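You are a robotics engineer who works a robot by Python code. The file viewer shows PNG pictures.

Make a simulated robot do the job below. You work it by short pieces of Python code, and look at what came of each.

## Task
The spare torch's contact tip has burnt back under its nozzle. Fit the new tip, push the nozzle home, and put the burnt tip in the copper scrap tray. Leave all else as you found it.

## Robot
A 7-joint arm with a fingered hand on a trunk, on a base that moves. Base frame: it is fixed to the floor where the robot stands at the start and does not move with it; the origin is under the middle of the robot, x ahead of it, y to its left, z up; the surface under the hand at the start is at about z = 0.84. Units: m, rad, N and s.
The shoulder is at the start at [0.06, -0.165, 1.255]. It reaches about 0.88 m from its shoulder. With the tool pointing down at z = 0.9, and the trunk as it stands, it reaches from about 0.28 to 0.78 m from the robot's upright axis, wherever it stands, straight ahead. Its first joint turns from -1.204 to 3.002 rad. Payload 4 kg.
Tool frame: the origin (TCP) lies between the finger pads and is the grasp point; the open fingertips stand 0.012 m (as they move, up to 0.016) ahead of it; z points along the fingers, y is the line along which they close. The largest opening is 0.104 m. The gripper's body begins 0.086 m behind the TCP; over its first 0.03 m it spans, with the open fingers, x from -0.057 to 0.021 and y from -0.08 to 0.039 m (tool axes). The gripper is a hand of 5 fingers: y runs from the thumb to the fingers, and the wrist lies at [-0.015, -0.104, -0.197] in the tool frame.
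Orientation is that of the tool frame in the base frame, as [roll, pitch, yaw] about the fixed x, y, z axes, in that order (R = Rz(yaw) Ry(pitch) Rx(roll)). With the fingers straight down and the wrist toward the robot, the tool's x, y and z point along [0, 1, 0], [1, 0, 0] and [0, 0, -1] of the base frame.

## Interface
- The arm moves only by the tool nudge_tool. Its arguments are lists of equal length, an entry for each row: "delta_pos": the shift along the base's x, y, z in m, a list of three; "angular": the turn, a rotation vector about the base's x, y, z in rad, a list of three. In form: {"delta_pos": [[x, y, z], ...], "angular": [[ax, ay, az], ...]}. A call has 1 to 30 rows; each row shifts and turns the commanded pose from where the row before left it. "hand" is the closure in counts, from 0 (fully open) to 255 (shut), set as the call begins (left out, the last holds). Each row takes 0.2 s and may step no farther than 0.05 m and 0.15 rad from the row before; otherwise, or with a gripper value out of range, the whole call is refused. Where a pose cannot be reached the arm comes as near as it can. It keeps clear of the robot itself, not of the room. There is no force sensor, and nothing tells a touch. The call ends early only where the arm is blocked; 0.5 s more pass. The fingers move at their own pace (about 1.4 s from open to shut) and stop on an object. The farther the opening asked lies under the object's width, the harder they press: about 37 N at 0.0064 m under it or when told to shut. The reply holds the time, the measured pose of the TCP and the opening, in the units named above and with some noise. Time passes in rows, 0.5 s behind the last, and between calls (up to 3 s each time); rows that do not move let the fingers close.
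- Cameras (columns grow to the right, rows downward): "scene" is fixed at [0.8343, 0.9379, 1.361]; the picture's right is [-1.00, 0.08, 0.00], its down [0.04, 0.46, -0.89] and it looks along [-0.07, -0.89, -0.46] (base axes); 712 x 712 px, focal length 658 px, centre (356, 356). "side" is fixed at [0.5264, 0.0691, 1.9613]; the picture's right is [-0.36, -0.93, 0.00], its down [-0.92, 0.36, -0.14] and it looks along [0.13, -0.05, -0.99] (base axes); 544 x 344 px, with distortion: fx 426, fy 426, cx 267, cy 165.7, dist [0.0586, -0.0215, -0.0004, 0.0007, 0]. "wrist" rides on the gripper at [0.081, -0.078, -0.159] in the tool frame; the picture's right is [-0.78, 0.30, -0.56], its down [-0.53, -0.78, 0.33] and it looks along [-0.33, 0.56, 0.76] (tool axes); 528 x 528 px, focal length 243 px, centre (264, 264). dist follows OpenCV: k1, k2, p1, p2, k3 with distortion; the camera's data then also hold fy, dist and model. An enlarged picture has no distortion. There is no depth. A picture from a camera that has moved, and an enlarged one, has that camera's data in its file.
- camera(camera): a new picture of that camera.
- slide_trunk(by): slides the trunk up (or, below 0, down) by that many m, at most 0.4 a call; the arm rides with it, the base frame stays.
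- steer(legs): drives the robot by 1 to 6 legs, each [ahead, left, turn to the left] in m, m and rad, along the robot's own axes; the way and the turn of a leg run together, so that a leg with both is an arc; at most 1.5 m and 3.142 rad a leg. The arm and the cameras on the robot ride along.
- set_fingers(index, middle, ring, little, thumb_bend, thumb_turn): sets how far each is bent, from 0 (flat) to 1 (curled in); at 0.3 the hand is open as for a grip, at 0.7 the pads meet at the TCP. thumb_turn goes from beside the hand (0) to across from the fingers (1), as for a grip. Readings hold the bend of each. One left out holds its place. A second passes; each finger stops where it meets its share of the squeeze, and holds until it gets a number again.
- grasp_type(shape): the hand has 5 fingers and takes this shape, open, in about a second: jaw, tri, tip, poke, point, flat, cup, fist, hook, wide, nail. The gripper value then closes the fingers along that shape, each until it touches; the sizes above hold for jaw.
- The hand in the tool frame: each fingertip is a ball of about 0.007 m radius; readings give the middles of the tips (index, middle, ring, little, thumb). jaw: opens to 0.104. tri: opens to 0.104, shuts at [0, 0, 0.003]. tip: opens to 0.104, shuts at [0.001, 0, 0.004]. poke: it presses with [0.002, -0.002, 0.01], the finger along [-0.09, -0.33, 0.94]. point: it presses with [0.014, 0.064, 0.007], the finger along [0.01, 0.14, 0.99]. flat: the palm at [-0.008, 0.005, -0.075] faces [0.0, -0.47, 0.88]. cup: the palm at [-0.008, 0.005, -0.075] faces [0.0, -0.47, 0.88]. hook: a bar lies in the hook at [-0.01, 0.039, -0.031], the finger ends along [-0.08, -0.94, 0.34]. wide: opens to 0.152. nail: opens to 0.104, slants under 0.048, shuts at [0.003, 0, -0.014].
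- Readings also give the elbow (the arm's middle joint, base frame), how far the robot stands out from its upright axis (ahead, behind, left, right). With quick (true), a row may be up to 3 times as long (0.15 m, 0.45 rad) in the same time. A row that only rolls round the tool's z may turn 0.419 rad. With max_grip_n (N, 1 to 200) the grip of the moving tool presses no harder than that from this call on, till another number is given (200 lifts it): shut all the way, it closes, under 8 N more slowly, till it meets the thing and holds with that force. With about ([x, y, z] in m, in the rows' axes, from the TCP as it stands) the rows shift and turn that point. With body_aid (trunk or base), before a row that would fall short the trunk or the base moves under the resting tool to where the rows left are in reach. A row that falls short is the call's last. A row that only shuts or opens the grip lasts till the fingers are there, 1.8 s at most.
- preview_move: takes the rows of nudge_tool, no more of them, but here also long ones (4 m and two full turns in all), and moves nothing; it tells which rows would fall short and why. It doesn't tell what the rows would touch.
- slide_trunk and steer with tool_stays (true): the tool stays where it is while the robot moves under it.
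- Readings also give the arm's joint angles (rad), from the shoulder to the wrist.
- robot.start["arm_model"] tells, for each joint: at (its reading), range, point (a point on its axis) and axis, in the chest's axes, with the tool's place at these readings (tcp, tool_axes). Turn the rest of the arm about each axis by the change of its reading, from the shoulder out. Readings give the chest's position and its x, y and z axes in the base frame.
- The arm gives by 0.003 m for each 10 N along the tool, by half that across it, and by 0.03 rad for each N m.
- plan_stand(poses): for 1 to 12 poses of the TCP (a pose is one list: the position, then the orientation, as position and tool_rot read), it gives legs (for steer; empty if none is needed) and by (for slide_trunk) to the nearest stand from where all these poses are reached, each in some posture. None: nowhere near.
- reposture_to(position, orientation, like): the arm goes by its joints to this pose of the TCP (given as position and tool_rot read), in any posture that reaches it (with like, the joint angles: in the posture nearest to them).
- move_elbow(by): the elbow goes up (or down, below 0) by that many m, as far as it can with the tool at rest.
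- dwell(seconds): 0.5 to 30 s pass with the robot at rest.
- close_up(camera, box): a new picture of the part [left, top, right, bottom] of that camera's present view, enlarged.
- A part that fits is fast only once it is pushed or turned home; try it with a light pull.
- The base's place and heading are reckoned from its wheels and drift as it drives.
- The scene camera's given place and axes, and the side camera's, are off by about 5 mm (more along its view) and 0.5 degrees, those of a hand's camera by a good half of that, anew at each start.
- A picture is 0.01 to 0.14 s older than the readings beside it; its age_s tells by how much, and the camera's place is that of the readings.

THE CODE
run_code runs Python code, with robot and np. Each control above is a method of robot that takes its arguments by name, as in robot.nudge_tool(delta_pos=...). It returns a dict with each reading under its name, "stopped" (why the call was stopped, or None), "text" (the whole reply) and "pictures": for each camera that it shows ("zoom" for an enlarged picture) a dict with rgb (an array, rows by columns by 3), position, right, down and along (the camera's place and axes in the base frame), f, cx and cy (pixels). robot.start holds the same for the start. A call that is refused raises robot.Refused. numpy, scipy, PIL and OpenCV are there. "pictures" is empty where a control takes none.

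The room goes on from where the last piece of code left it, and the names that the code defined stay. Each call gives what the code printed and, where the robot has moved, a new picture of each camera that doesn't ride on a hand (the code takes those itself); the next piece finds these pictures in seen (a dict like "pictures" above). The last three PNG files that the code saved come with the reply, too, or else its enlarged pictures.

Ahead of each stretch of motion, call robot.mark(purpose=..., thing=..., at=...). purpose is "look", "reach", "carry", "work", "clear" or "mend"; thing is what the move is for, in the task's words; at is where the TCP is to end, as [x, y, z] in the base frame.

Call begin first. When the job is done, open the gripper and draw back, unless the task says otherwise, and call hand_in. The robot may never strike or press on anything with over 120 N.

Request:
begin()

```text
The code runs in /workdir/runs/start0.
time_s: 0.0
position: [0.4423, -0.2771, 1.134]
tool_rot: [-3.14, 0.001, 1.571]
width: 0.1036
shape: jaw
bend: [0.3, 0.3, 0.3, 0.3, 0.3, 0.97]
fingertips: [[0.006, 0.0582, 0.0031], [-0.0104, 0.0594, 0.0044], [-0.0283, 0.059, -0.0005], [-0.0434, 0.0568, -0.0187], [-0.0004, -0.0594, 0.0022]]
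joint angles: [0.747, 1.377, -0.384, 2.281, -1.902, 1.491, -2.372]
elbow: [0.1249, -0.4973, 1.2137]
trunk travel left (down, up): [-0.75, 0.16]
robot x, y, heading: [0.0011, -0.0003, 0.002]
stands out: [0.518, 0.24, 0.24, 0.576]
chest position: [0.0009, -0.0051, 1.2554]
chest axes: [[1.0, 0.0, -0.0014], [0.0, 1.0, 0.0035], [0.0014, -0.0035, 1.0]]
at 0 s; pictures: scene, side
```

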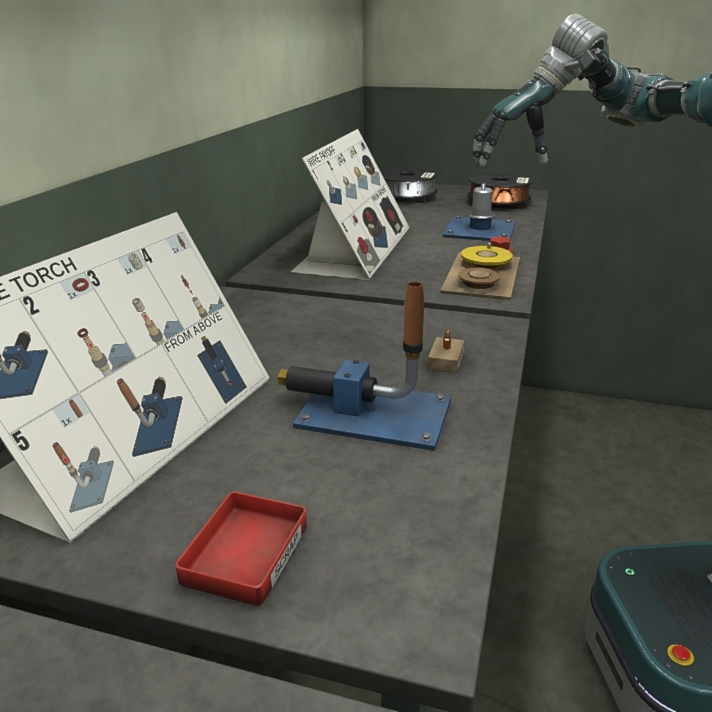

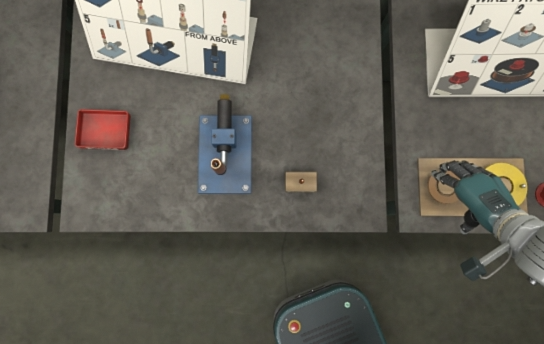

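```python
from PIL import Image
import pickle
def zoom(cam, box, name=None):
    r = robot.close_up(camera=cam, box=box)
    p = r['pictures']['zoom']
    if name: Image.fromarray(p['rgb']).save(name)
    return p
z1=zoom('scene',[0,200,290,550],'a.png')
z2=zoom('scene',[360,270,480,390],'b.png')
z3=zoom('side',[180,80,330,210],'c.png')
print(z1['rgb'].shape, z2['rgb'].shape, z3['rgb'].shape)
print({k:v for k,v in z2.items() if k!='rgb'})
print({k:v for k,v in robot.start.items() if k not in('pictures',)})
```

```text
(712, 712, 3) (712, 712, 3) (346, 544, 3)
{'position': array([0.8343, 0.9379, 1.361 ]), 'right': array([-0.9968,  0.0793,  0.    ]), 'down': array([ 0.0363,  0.4557, -0.8894]), 'along': array([-0.0706, -0.8866, -0.4571]), 'f': 3903.4, 'cx': -23.7, 'cy': 510.3, 'age_s': 0.114}
{'stopped': None, 'text': 'time_s: 0.0\nposition: [0.4423, -0.2771, 1.134]\ntool_rot: [-3.14, 0.001, 1.571]\nwidth: 0.1036\nshape: jaw\nbend: [0.3, 0.3, 0.3, 0.3, 0.3, 0.97]\nfingertips: [[0.006, 0.0582, 0.0031], [-0.0104, 0.0594, 0.0044], [-0.0283, 0.059, -0.0005], [-0.0434, 0.0568, -0.0187], [-0.0004, -0.0594, 0.0022]]\njoint angles: [0.747, 1.377, -0.384, 2.281, -1.902, 1.491, -2.372]\nelbow: [0.1249, -0.4973, 1.2137]\ntrunk travel left (down, up): [-0.75, 0.16]\nrobot x, y, heading: [0.0011, -0.0003, 0.002]\nstands out: [0.518, 0.24, 0.24, 0.576]\nchest position: [0.0009, -0.0051, 1.2554]\nchest axes: [[1.0, 0.0, -0.0014], [0.0, 1.0, 0.0035], [0.0014, -0.0035, 1.0]]', 'time_s': 0.0, 'position': [0.4423, -0.2771, 1.134], 'tool_rot': [-3.14, 0.001, 1.571], 'width': 0.1036, 'shape': 'jaw', 'bend': [0.3, 0.3, 0.3, 0.3, 0.3, 0.97], 'fingertips': [[0.006, 0.0582, 0.0031], [-0.0104, 0.0594, 0.0044], [-0.0283, 0.059, -0.0005], [-0.0434, 0.0568, -0.0187], [-0.0004, -0.0594, 0.0022]], 'joint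 angles': [0.747, 1.377, -0.384, 2.281, -1.902, 1.491, -2.372], 'elbow': [0.1249, -0.4973, 1.2137], 'trunk travel left (down, up)': [-0.75, 0.16], 'robot x, y, heading': [0.0011, -0.0003, 0.002], 'stands out': [0.518, 0.24, 0.24, 0.576], 'chest position': [0.0009, -0.0051, 1.2554], 'chest axes': [[1.0, 0.0, -0.0014], [0.0, 1.0, 0.0035], [0.0014, -0.0035, 1.0]], 'arm_model': {'at': [0.747, 1.37654, -0.38345, 2.2808, -1.90293, 1.49103, -2.37225], 'range': [[-1.15192, 2.96706], [-0.40143, 2.56563], [-2.56563, 2.56563], [0.03491, 2.51327], [-2.86234, 2.86234], [-2.00713, 2.00713], [-3.00197, 3.00197]], 'point': [[0.0582, -0.0906, 0.0003], [0.0582, -0.1606, 0.0006], [0.0716, -0.2607, -0.0135], [0.1214, -0.4929, -0.0391], [0.1989, -0.4356, 0.0008], [0.3337, -0.2842, 0.0801], [0.3669, -0.2845, 0.0363]], 'axis': [[0.0, -1.0, 0.0035], [-0.7328, -0.0024, -0.6805], [0.1314, -0.9817, -0.138], [-0.3451, -0.1758, 0.922], [0.6191, 0.6956, 0.3644], [-0.5543, 0.7158, -0.4247], [0.6038, -0.0053, -0.7971]], 'slides': [False, False, False, False, False, False, False], 'tcp': [0.4386, -0.2705, -0.117], 'tool_axes': [[0.0003, 1.0, -0.0064], [1.0, -0.0003, 0.0025], [0.0025, -0.0064, -1.0]]}}
at 0 s; pictures: a.png, b.png, c.png
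```

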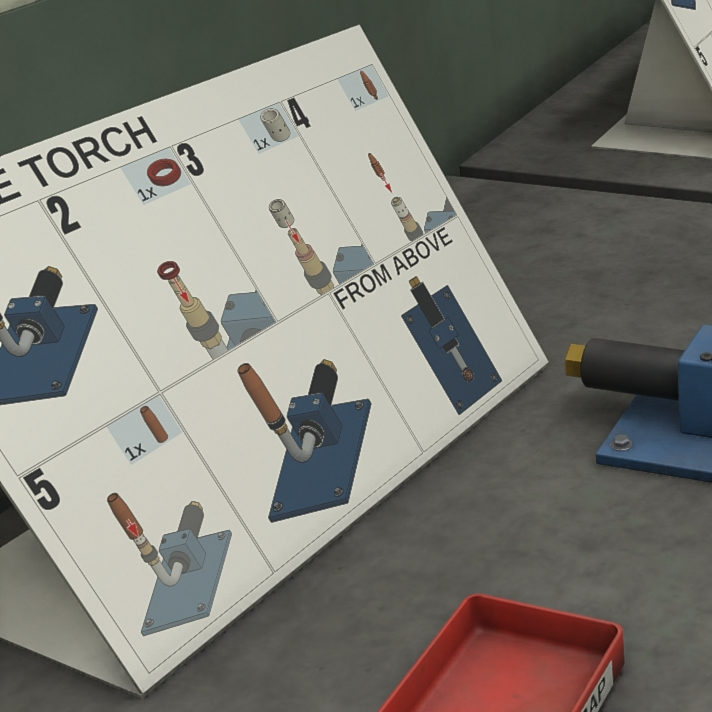

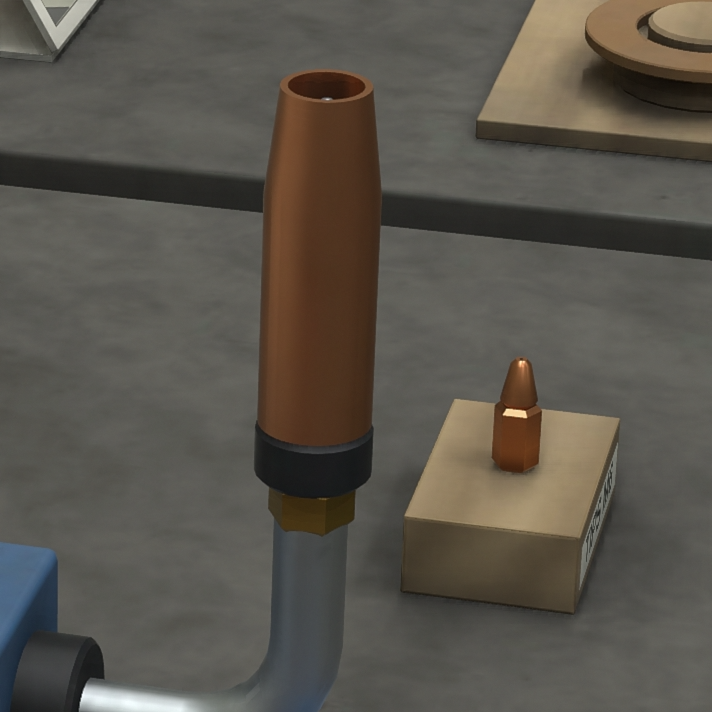

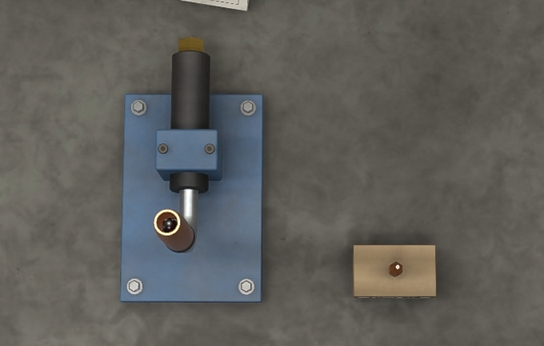

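```python
z1=zoom('scene',[110,215,230,335],'a.png')
z2=zoom('scene',[50,270,170,390],'b.png')
z3=zoom('side',[70,0,260,90],'c.png')
```

```text
at 0 s; pictures: a.png, b.png, c.png
```

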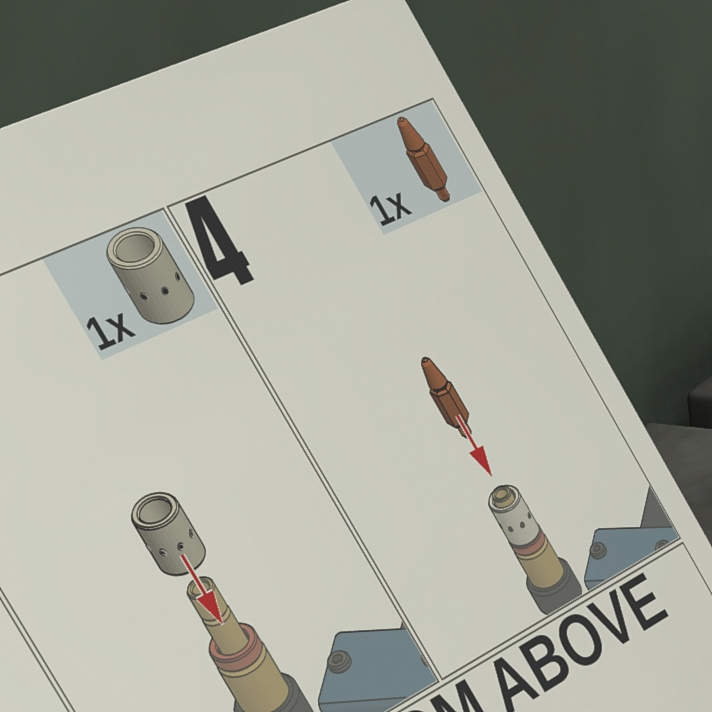

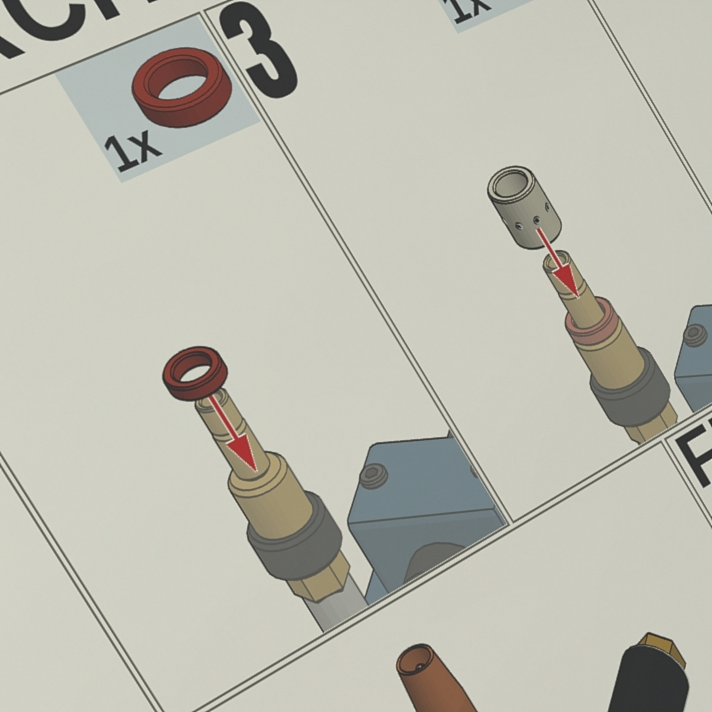

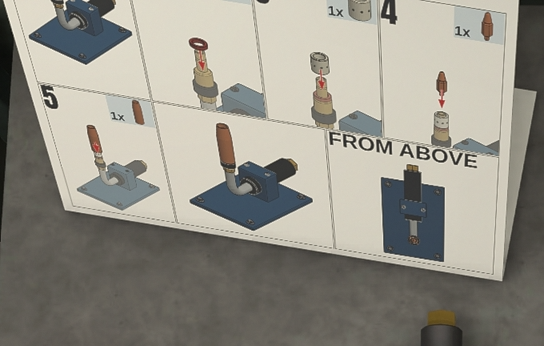

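```python
z1=zoom('scene',[30,380,150,520],'a.png')
z2=zoom('scene',[160,480,320,620],'b.png')
r=robot.camera(camera='wrist'); p=r['pictures']['wrist']; Image.fromarray(p['rgb']).save('c.png'); print({k:v for k,v in p.items() if k!='rgb'})
for c in ['scene','side']:
    print({k:v for k,v in robot.start['pictures'][c].items() if k!='rgb'})
```

```text
{'position': array([ 0.3632, -0.198 ,  1.2939]), 'right': array([ 0.2968, -0.7757,  0.5571]), 'down': array([-0.7761, -0.5358, -0.3325]), 'along': array([ 0.5563, -0.3337, -0.7611]), 'f': 243.2, 'cx': 264.0, 'cy': 264.0, 'age_s': 0.024}
{'position': array([0.8343, 0.9379, 1.361 ]), 'right': array([-0.9968,  0.0793,  0.    ]), 'down': array([ 0.0363,  0.4557, -0.8894]), 'along': array([-0.0706, -0.8866, -0.4571]), 'f': 657.9, 'cx': 356.0, 'cy': 356.0, 'age_s': 0.114}
{'position': array([0.5264, 0.0691, 1.9613]), 'right': array([-0.3628, -0.9319,  0.    ]), 'down': array([-0.9231,  0.3593, -0.1372]), 'along': array([ 0.1279, -0.0498, -0.9905]), 'f': 426.0, 'cx': 267.0, 'cy': 165.7, 'fy': 426.0, 'dist': array([ 0.0586, -0.0215, -0.0004,  0.0007,  0.    ]), 'model': 'radial', 'age_s': 0.078}
at 0 s; pictures: a.png, b.png, c.png
```

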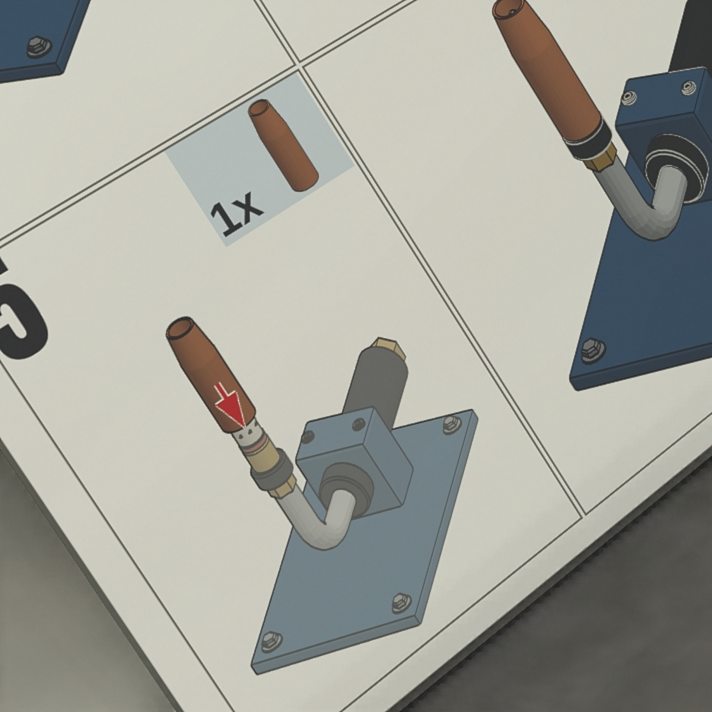

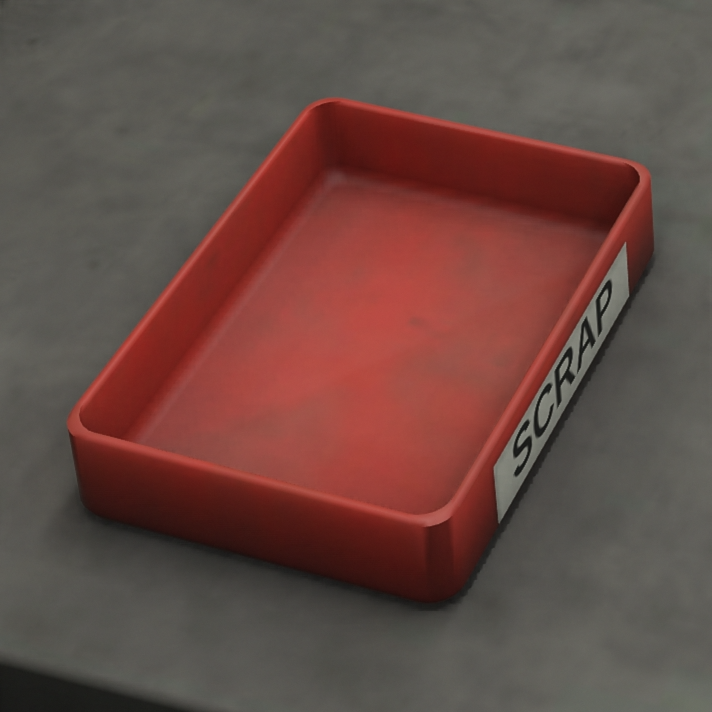

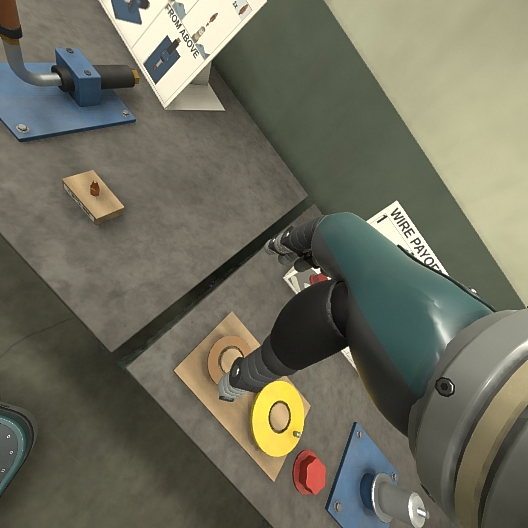

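```python
z1=zoom('scene',[165,225,205,295],'a.png')
z2=zoom('wrist',[50,150,140,240],'b.png')
z3=zoom('side',[195,145,255,185],'c.png')
```

```text
at 0 s; pictures: a.png, b.png, c.png
```

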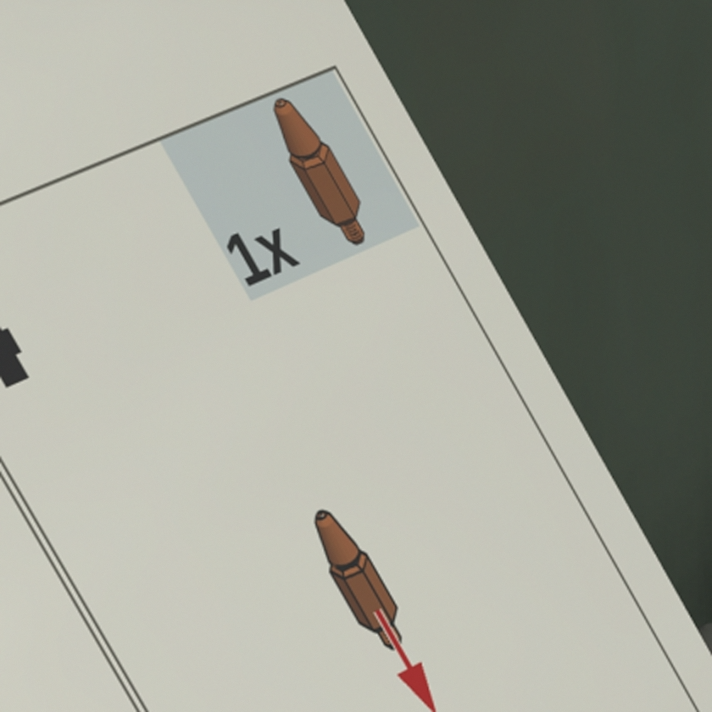

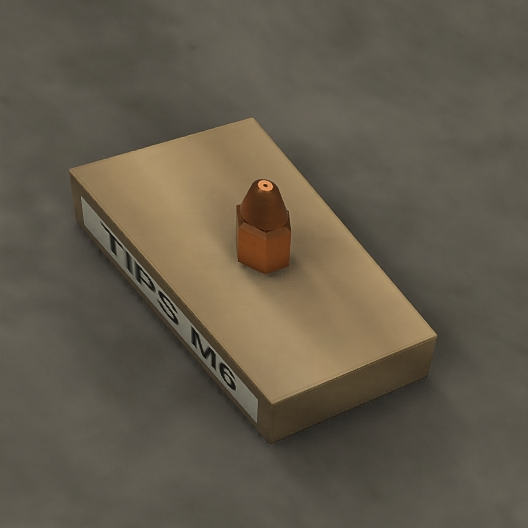

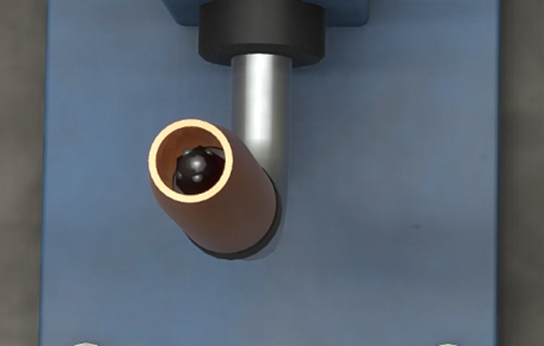

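```python
from scipy.spatial.transform import Rotation as Rot
import cv2
np.set_printoptions(precision=4, suppress=True, linewidth=160)
def ray(p,u,v):
    if 'dist' in p and p['dist'] is not None:
        K=np.array([[p['f'],0,p['cx']],[0,p.get('fy',p['f']),p['cy']],[0,0,1.]])
        x,y=cv2.undistortPoints(np.array([[[u,v]]],float),K,np.array(p['dist']))[0,0]
    else:
        x=(u-p['cx'])/p['f']; y=(v-p['cy'])/p['f']
    d=np.array(p['along'])+x*np.array(p['right'])+y*np.array(p['down'])
    return np.array(p['position'],float), d/np.linalg.norm(d)
def tri(obs):
    A=np.zeros((3,3));b=np.zeros(3);rs=[ray(*o) for o in obs]
    for o,d in rs:
        M=np.eye(3)-np.outer(d,d);A+=M;b+=M@o
    X=np.linalg.solve(A,b)
    return X,[round(float(np.linalg.norm(np.cross(X-o,d))),4) for o,d in rs]
def onz(p,u,v,z):
    o,d=ray(p,u,v); return o+d*(z-o[2])/d[2]
def proj(p,X):
    X=np.asarray(X,float); d=X-np.array(p['position'])
    zc=d@np.array(p['along'])
    return np.stack([p['cx']+p['f']*(d@np.array(p['right']))/zc, p['cy']+p['f']*(d@np.array(p['down']))/zc],-1)
S1=zoom('scene',[360,270,480,390])
S2=zoom('scene',[270,340,470,460],'a.png')
T1=zoom('side',[180,80,330,210])
T2=z3; W1=z2
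W2=zoom('wrist',[0,0,150,150],'b.png')
T3=zoom('side',[260,155,340,205],'c.png')
print('nozzle top',tri([(S1,327.5,85),(T2,191,161)]))
print('tip top',tri([(S1,521,360),(T1,398,267),(W1,265,185)]), tri([(S1,521,360),(T1,398,267)]), tri([(S1,521,360),(W1,265,185)]))
```

```text
nozzle top (array([0.6899, 0.1251, 1.0457]), [0.0007, 0.0007])
tip top (array([ 0.599 , -0.0514,  0.894 ]), [0.002, 0.0033, 0.0026]) (array([ 0.5984, -0.0548,  0.8907]), [0.0013, 0.0013]) (array([ 0.6008, -0.0487,  0.8937]), [0.0004, 0.0004])
at 0 s; pictures: a.png, b.png, c.png
```

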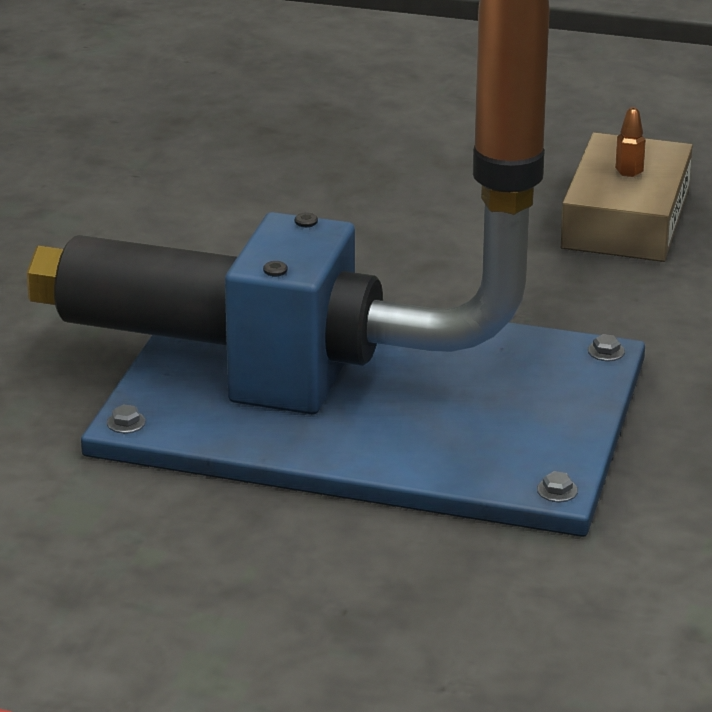

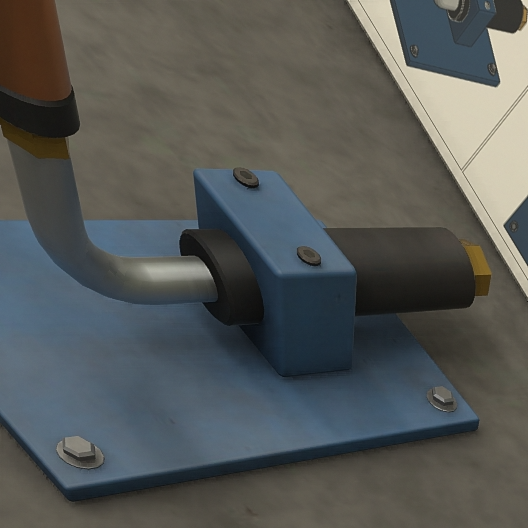

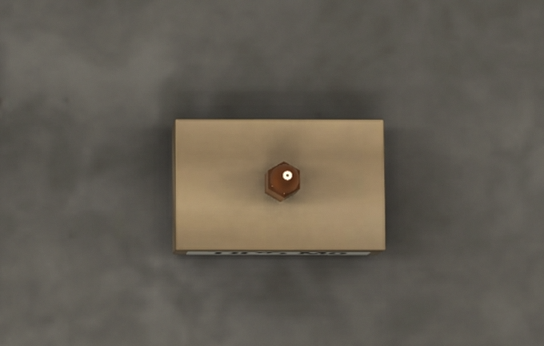

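```python
sc=robot.start['pictures']['scene']; sd=robot.start['pictures']['side']
N=np.array([0.6899,0.1251,1.0457])
def zat(p,u,v,xy):
    o,d=ray(p,u,v); t=((np.array(xy[:2])-o[:2])@d[:2])/(d[:2]@d[:2]); return o+t*d
dist=(N-S1['position'])@S1['along']; print('mm/px',dist/S1['f']*1e3)
for nm,(u,v) in dict(top=(327.5,85),taper_end=(322,195),collar_top=(314.5,424),collar_bot=(313,474)).items():
    X=zat(S1,u,v,N); print(nm,X,((X-S1['position'])@S1['along'])/S1['f']*1e3)
Tp=np.array([0.5995,-0.051,0.893])
for nm,(u,v) in dict(top=(521,360),hex_top=(518,405),hex_bot=(516,462)).items():
    X=zat(S1,u,v,Tp); print(nm,X,((X-S1['position'])@S1['along'])/S1['f']*1e3)
# bolts, screws, block corners
obs={'boltA(near robot,right)':[(S2,605,342),(T1,246.5,286),(W2,78,445)],
'boltB(near robot,left)':[(S2,558,482),(T1,134,286.5)],
'boltC(far,left)':[(S2,125,412),(T1,138.5,107)],
'boltD(far,right)':[(T1,248,107),(W2,442,393)],
'scrL':[(S2,275,267),(T1,162.5,148.5),(W2,246,176)],
'scrR':[(S2,306,218),(T1,209.5,148.5),(W2,309,255)],
'blk nr':[(S1,620,419),(T3,385,250),(W1,273,403)],
'blk nl':[(S1,581,538),(T3,176.5,250),(W1,69,171)],
'blk fl':[(S1,405,518),(T3,176,119.5),(W1,252,118)],
'blk fr':[(S1,454,400),(T3,383.5,119.5),(W1,437,336)],}
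for k,o in obs.items(): print(k,tri(o))
TR1=zoom('scene',[160,480,320,620]); TR2=zoom('side',[60,95,150,165],'a.png')
print(onz(S1,577,612,0.84),onz(S1,402,590,0.84))
```

```text
mm/px 0.22414990777271096
top [0.6906 0.125  1.0459] 0.22414769277743402
taper_end [0.6908 0.1249 1.0192] 0.22726867926538594
collar_top [0.6902 0.1251 0.9614] 0.2340283531506321
collar_bot [0.69   0.1251 0.9483] 0.23555718245957186
top [ 0.6005 -0.0512  0.8927] 0.2837397892581138
hex_top [ 0.6005 -0.0512  0.8785] 0.2853959401015877
hex_bot [ 0.5999 -0.0511  0.8604] 0.28749947561770683
boltA(near robot,right) (array([0.6375, 0.0894, 0.8515]), [0.002, 0.0031, 0.0029])
boltB(near robot,left) (array([0.6765, 0.1898, 0.8479]), [0.0002, 0.0002])
boltC(far,left) (array([0.8443, 0.1236, 0.8468]), [0.0006, 0.0006])
boltD(far,right) (array([0.8009, 0.0226, 0.8592]), [0.0015, 0.0015])
scrL (array([0.7815, 0.1163, 0.91  ]), [0.0023, 0.0032, 0.0031])
scrR (array([0.7656, 0.0749, 0.9099]), [0.0022, 0.0033, 0.0031])
blk nr (array([ 0.5615, -0.0796,  0.8598]), [0.0017, 0.0026, 0.002])
blk nl (array([ 0.5897, -0.0054,  0.8603]), [0.0016, 0.0025, 0.0022])
blk fl (array([ 0.6363, -0.0232,  0.8597]), [0.0016, 0.003, 0.0025])
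blk fr (array([ 0.6079, -0.0977,  0.8593]), [0.0015, 0.0027, 0.0021])
[0.5923 0.0022 0.84  ] [ 0.6385 -0.0143  0.84  ]
at 0 s; pictures: a.png
```

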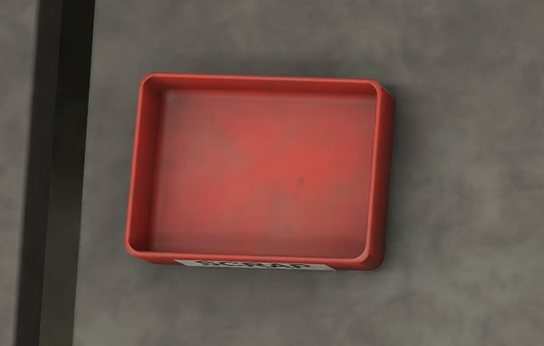

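```python
for nm,o in dict(a=[(TR1,322,102),(TR2,381,83)],b=[(TR1,646,170),(TR2,368,260)],c=[(TR1,440,521),(TR2,128,251)],d=[(TR1,73,425),(TR2,144,76)]).items(): print(nm,tri(o))
print('edge',onz(sd,70,232,0.838),onz(sd,380,232,0.838),onz(sc,475,697,0.838),onz(sc,531,315,0.838))
print('board',onz(sd,93,57,0.838),onz(sd,246,83,0.838))
P0=np.array(robot.start['position'])
r=robot.preview_move(delta_pos=[list(np.array([0.55,-0.1,1.02])-P0)]+[[0,0,0]]*16, angular=[[0,0,0]]+[[0,0,0.3]]*16)
print(r['text']); print(r.keys())
r=robot.preview_move(delta_pos=[list(np.array([0.55,-0.1,1.02])-P0)]+[[0,0,0]]*16, angular=[[0,0,0]]+[[0,0,-0.3]]*16)
print(r['text'])
```

```text
a (array([0.9341, 0.3051, 0.8582]), [0.0025, 0.0025])
b (array([0.8464, 0.3421, 0.8597]), [0.0009, 0.0009])
c (array([0.8947, 0.4582, 0.8621]), [0.0025, 0.0025])
d (array([0.9816, 0.4212, 0.8612]), [0.0034, 0.0034])
edge [0.6949 0.5484 0.838 ] [ 0.4035 -0.1973  0.838 ] [0.7021 0.5756 0.838 ] [ 0.3942 -0.226   0.838 ]
board [1.1223 0.3464 0.838 ] [ 0.9046 -0.0166  0.838 ]
would fall short: row 4, 5, 6, 7, 8, 9, 10, 11, 12, 13, 14 (row 4: joint 7 at its end (1 is at the shoulder); short by 0.0 m and 0.087 rad; another posture of the arm reaches the last pose; with body_aid the robot looks for a place from which the rows are in reach)
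fingertips at the last pose, as now bent (base frame): [[0.56, -0.157, 1.019], [0.543, -0.16, 1.018], [0.526, -0.161, 1.022], [0.511, -0.16, 1.041], [0.544, -0.041, 1.02]]
dict_keys(['stopped', 'text', 'would fall short', 'fingertips at the last pose, as now bent (base frame)', 'pictures'])
every row is in reach
fingertips at the last pose, as now bent (base frame): [[0.548, -0.042, 1.019], [0.565, -0.042, 1.018], [0.582, -0.044, 1.022], [0.597, -0.047, 1.041], [0.543, -0.159, 1.02]]
at 0 s; pictures: scene, side
```

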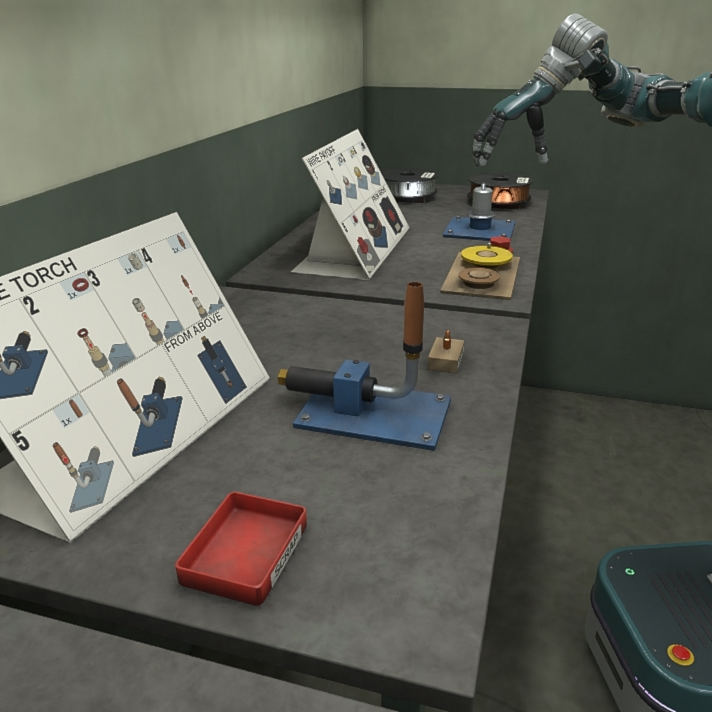

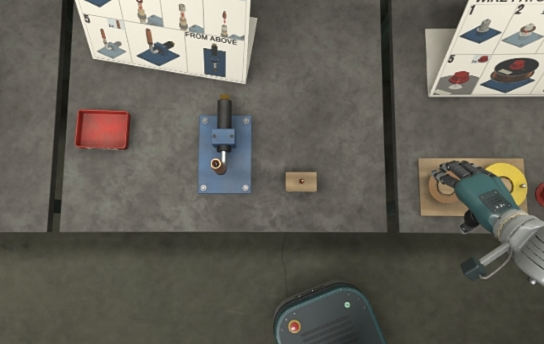

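```python
def pv(rel, dpsi):
    n=16
    r=robot.preview_move(delta_pos=[list(np.array(rel)-P0)]+[[0,0,0]]*n, angular=[[0,0,0]]+[[0,0,dpsi/n]]*n)
    return r['text'].split('\n')[0][:150]
for rel in ([0.48,-0.205,1.02],[0.48,-0.205,0.92],[0.44,-0.205,1.02],[0.52,-0.205,1.02]):
    print(rel, pv(rel,1.6),'|', pv(rel,-4.8))
for rel in ([0.70,0.05,0.87],[0.70,0.05,0.77],[0.39,-0.38,0.87],[0.39,-0.38,0.77],[0.49,-0.07,0.888],[0.49,-0.07,0.79]):
    print(rel, pv(rel,-0.37),'|',pv(rel,0.4))
```

```text
[0.48, -0.205, 1.02] would fall short: row 9, 10, 11, 12, 13, 14, 15, 16, 17 (row 9: joint 7 at its end (1 is at the shoulder); short by 0.0 m and 0.122 rad; another postu | every row is in reach
[0.48, -0.205, 0.92] would fall short: row 10, 11, 12, 13, 14, 15, 16, 17 (row 10: joint 3, 7 at its end (1 is at the shoulder); short by 0.002 m and 0.122 rad; another po | every row is in reach
[0.44, -0.205, 1.02] would fall short: row 9, 10, 11, 12, 13, 14, 15, 16, 17 (row 9: joint 7 at its end (1 is at the shoulder); short by 0.0 m and 0.105 rad; another postu | every row is in reach
[0.52, -0.205, 1.02] would fall short: row 8, 9, 10, 11, 12, 13, 14, 15, 16, 17 (row 8: joint 7 at its end (1 is at the shoulder); short by 0.0 m and 0.087 rad; another po | every row is in reach
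[0.7, 0.05, 0.87] every row is in reach | every row is in reach
[0.7, 0.05, 0.77] every row is in reach | every row is in reach
[0.39, -0.38, 0.87] every row is in reach | every row is in reach
[0.39, -0.38, 0.77] every row is in reach | every row is in reach
[0.49, -0.07, 0.888] every row is in reach | every row is in reach
[0.49, -0.07, 0.79] every row is in reach | every row is in reach
at 0 s; pictures: scene, side
```

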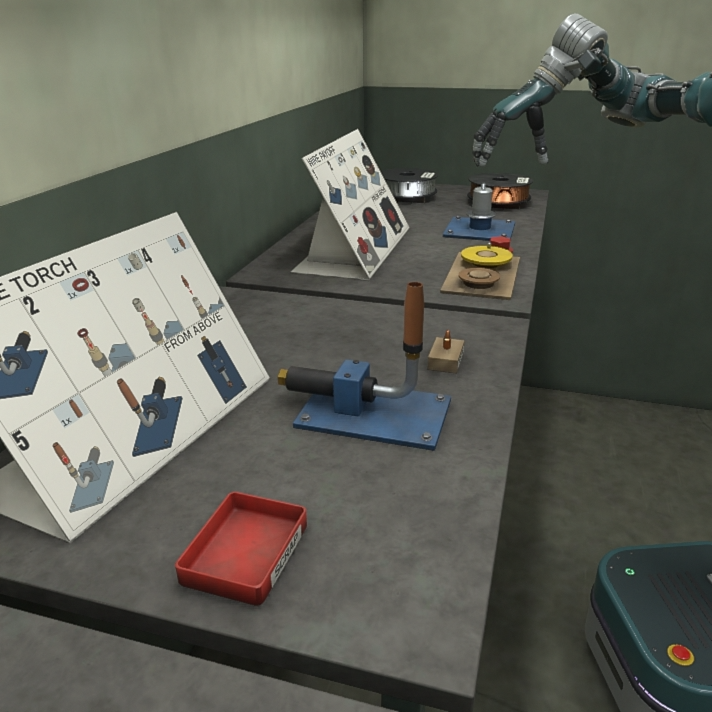

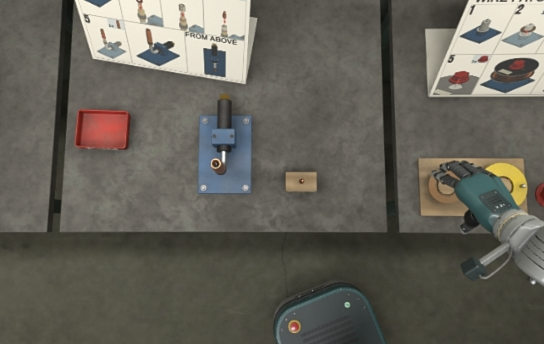

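```python
B1=zoom('side',[260,260,400,344],'a.png'); B2=zoom('scene',[380,500,712,712],'b.png')
X,e=tri([(sd,294,326),(sc,681,654)]); print('estop',X,e)
X2,e=tri([(sd,347,305),(sc,630,572)]); print('btn',X2,e)
for uv in [(275,320),(282,300),(310,289),(345,282),(365,290),(378,320)]: print(onz(sd,*uv,X2[2]-0.01))
```

```text
estop [0.1322 0.1122 0.2539] [0.0016, 0.0016]
btn [ 0.1305 -0.1076  0.2484] [0.0, 0.0]
[0.1769 0.1721 0.2384]
[0.2359 0.1196 0.2384]
[0.2348 0.0024 0.2384]
[ 0.2102 -0.1351  0.2384]
[ 0.1547 -0.1958  0.2384]
[ 0.0351 -0.1979  0.2384]
at 0 s; pictures: a.png, b.png
```

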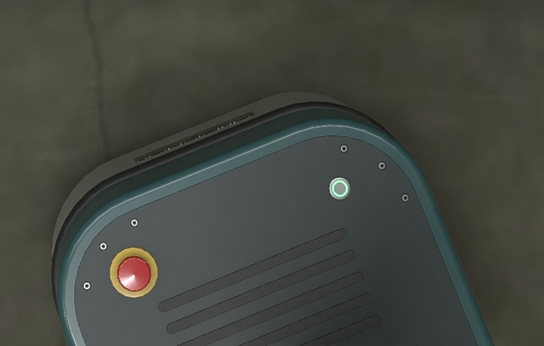

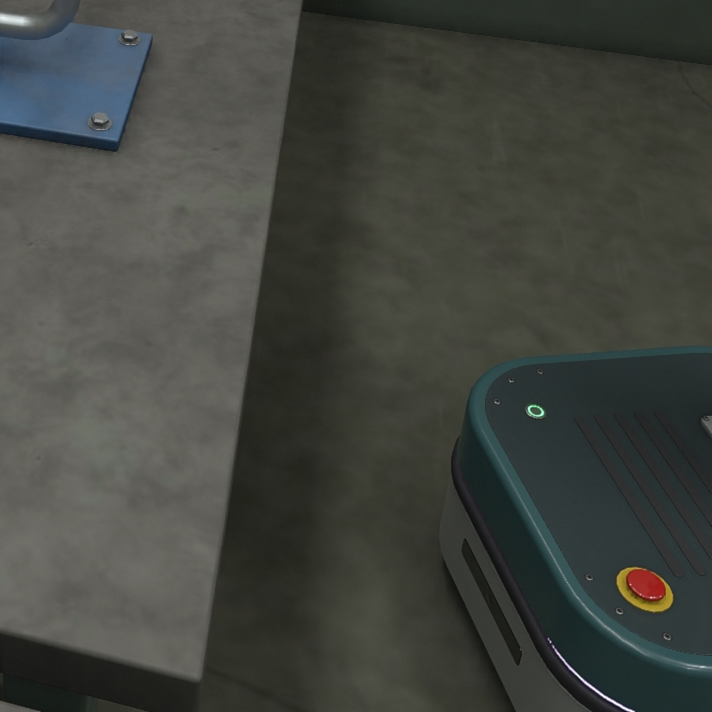

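```python
LOG=[]
def show(r):
    print({k:r[k] for k in ('time_s','position','tool_rot','width','stopped') if k in r})
    global last; last=r; LOG.append({k:v for k,v in r.items() if k!='pictures'})
    return r
F0s=zoom('scene',[455,75,575,195]); F0t=zoom('side',[415,150,515,240])
robot.mark(purpose='reach',thing='nozzle of the spare torch',at=[0.69,0.125,1.01])
r=show(robot.steer(legs=[[0.21,0.33,0.0]])); print(r['text'])
r=robot.camera(camera='wrist'); Wa=r['pictures']['wrist']; Image.fromarray(Wa['rgb']).save('c.png')
```

```text
{'time_s': 2.6, 'position': [0.6383, 0.0396, 1.1362], 'tool_rot': [-3.138, -0.002, 1.565], 'width': 0.1036, 'stopped': None}
time_s: 2.6
position: [0.6383, 0.0396, 1.1362]
tool_rot: [-3.138, -0.002, 1.565]
width: 0.1036
shape: jaw
bend: [0.3, 0.3, 0.3, 0.3, 0.3, 0.97]
fingertips: [[0.006, 0.0582, 0.0031], [-0.0104, 0.0594, 0.0044], [-0.0283, 0.059, -0.0005], [-0.0434, 0.0568, -0.0187], [-0.0004, -0.0594, 0.0022]]
joint angles: [0.742, 1.384, -0.38, 2.281, -1.897, 1.485, -2.374]
elbow: [0.3174, -0.1801, 1.2161]
trunk travel left (down, up): [-0.75, 0.16]
robot x, y, heading: [0.1999, 0.3238, 0.0]
stands out: [0.517, 0.24, 0.24, 0.578]
chest position: [0.2005, 0.3155, 1.2552]
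chest axes: [[1.0, -0.0042, -0.0009], [0.0042, 1.0, 0.0045], [0.0008, -0.0045, 1.0]]
at 3 s; pictures: scene, side, c.png
```

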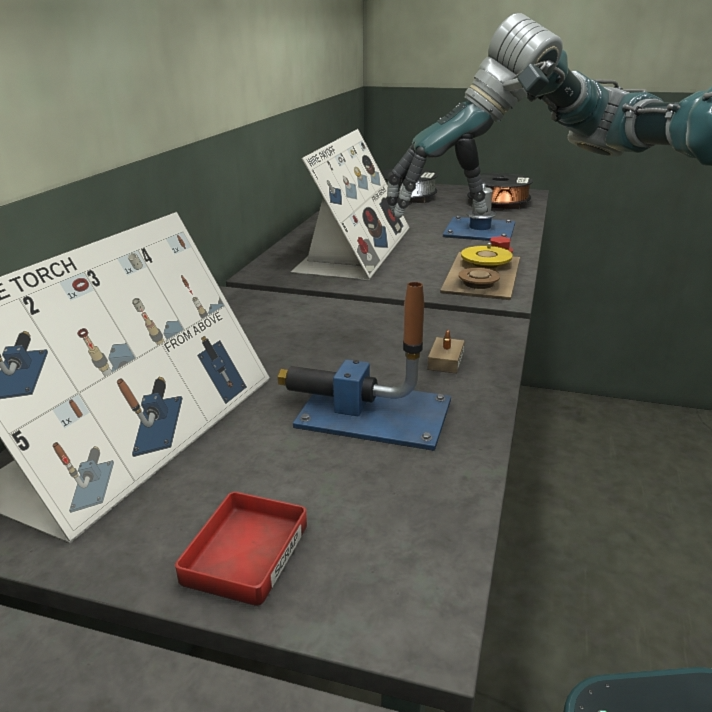

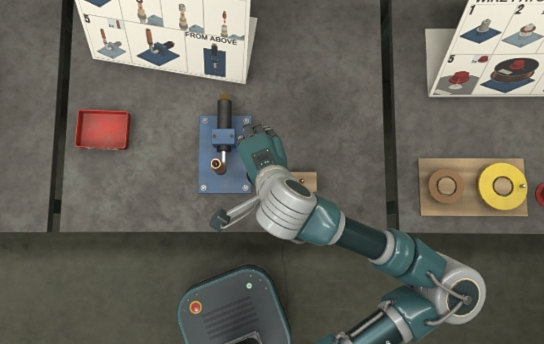

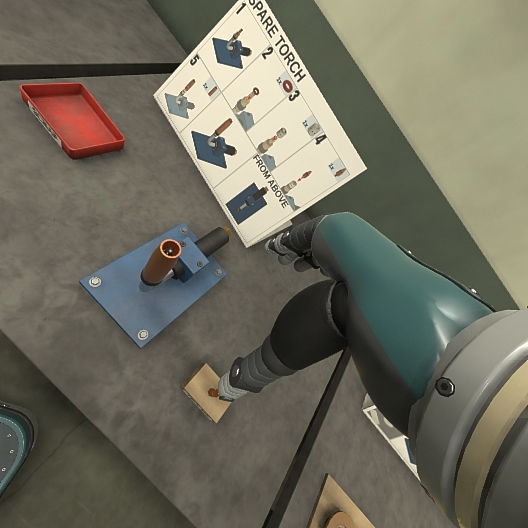

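```python
Wa1=zoom('wrist',[125,220,213,308],'a.png')
Wa2=zoom('wrist',[70,200,240,370],'b.png')
Sa=zoom('scene',[380,140,500,260],'c.png')
print({k:v for k,v in Wa1.items() if k!='rgb'})
def Rof(r): return Rot.from_euler('xyz',r['tool_rot']).as_matrix()
def tips(r): return np.array(r['position'])+np.array(r['fingertips'])@Rof(r).T
print(proj(Sa,tips(last)))
print(proj(Wa1,N), proj(Wa,tips(last)))
```

```text
{'position': array([0.5609, 0.1192, 1.2942]), 'right': array([ 0.2923, -0.7783,  0.5557]), 'down': array([-0.7798, -0.5304, -0.3326]), 'along': array([ 0.5536, -0.3361, -0.762 ]), 'f': 1459.2, 'cx': 834.0, 'cy': 264.0, 'age_s': 0.042}
[[144.5193 380.9622]
 [129.6524 369.2269]
 [121.7578 330.3404]
 [124.5007 239.515 ]
 [637.0779 359.3084]]
[242.08   145.1812] [[272.2399 249.9234]
 [285.0396 259.1244]
 [302.1483 267.8241]
 [327.1132 272.0588]
 [230.8051 388.833 ]]
at 3 s; pictures: a.png, b.png, c.png
```

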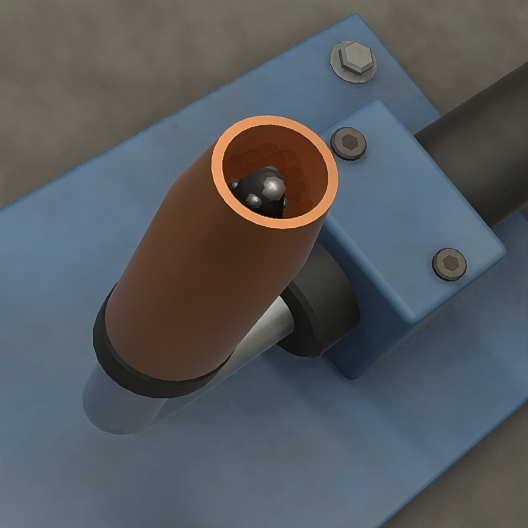

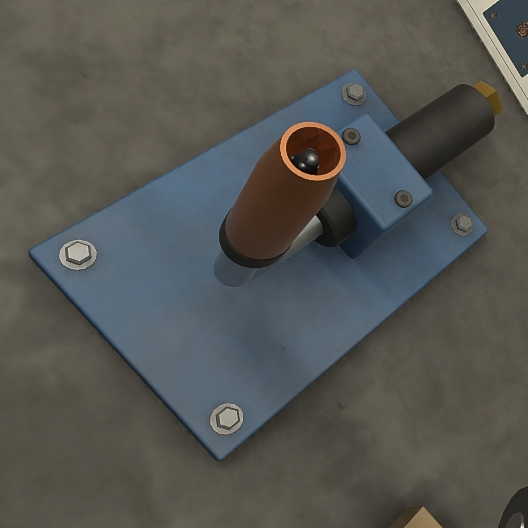

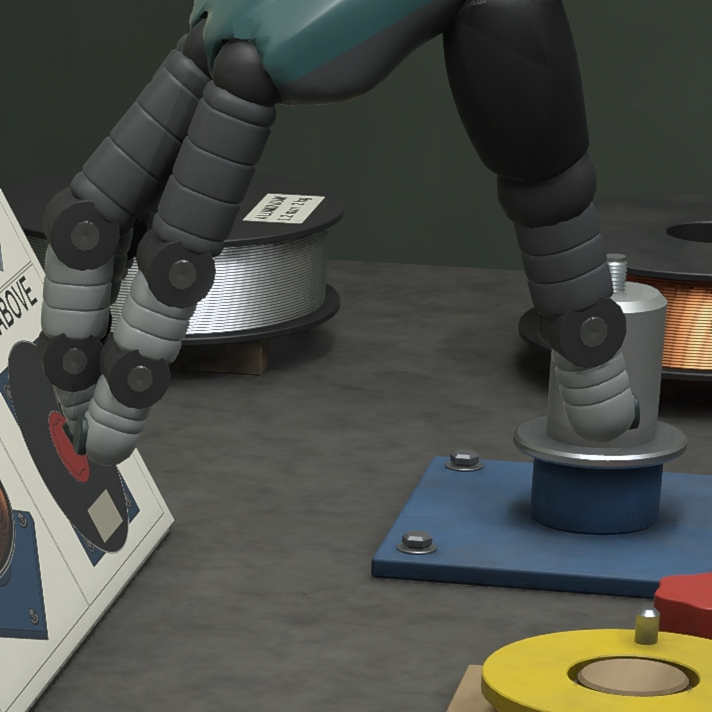

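```python
Wa3=zoom('wrist',[245,205,333,293],'a.png')
Wa4=zoom('wrist',[175,345,263,433],'b.png')
Image.fromarray(F0s['rgb']).save('c.png')
print(proj(Wa3,tips(last)),proj(Wa4,tips(last)),proj(F0s,tips(robot.start)))
for w in (Wa,Wa1,Wa2,Wa3,Wa4): print(w['position'],w['along'],w['right'])
```

```text
[[ 163.4392  269.5402]
 [ 240.2375  324.7461]
 [ 342.89    376.9443]
 [ 492.679   402.3526]
 [ -85.1692 1102.998 ]] [[ 583.4392 -570.4598]
 [ 660.2375 -515.2539]
 [ 762.89   -463.0557]
 [ 912.679  -437.6474]
 [ 334.8308  262.998 ]] [[182.6447 502.4207]
 [165.0952 496.6494]
 [153.4671 469.8156]
 [153.3993 401.6455]
 [549.2943 489.1094]]
[0.5609 0.1192 1.2942] [ 0.5536 -0.3361 -0.762 ] [ 0.2923 -0.7783  0.5557]
[0.5609 0.1192 1.2942] [ 0.5536 -0.3361 -0.762 ] [ 0.2923 -0.7783  0.5557]
[0.5609 0.1192 1.2942] [ 0.5536 -0.3361 -0.762 ] [ 0.2923 -0.7783  0.5557]
[0.5609 0.1192 1.2942] [ 0.5536 -0.3361 -0.762 ] [ 0.2923 -0.7783  0.5557]
[0.5609 0.1192 1.2942] [ 0.5536 -0.3361 -0.762 ] [ 0.2923 -0.7783  0.5557]
at 3 s; pictures: a.png, b.png, c.png
```

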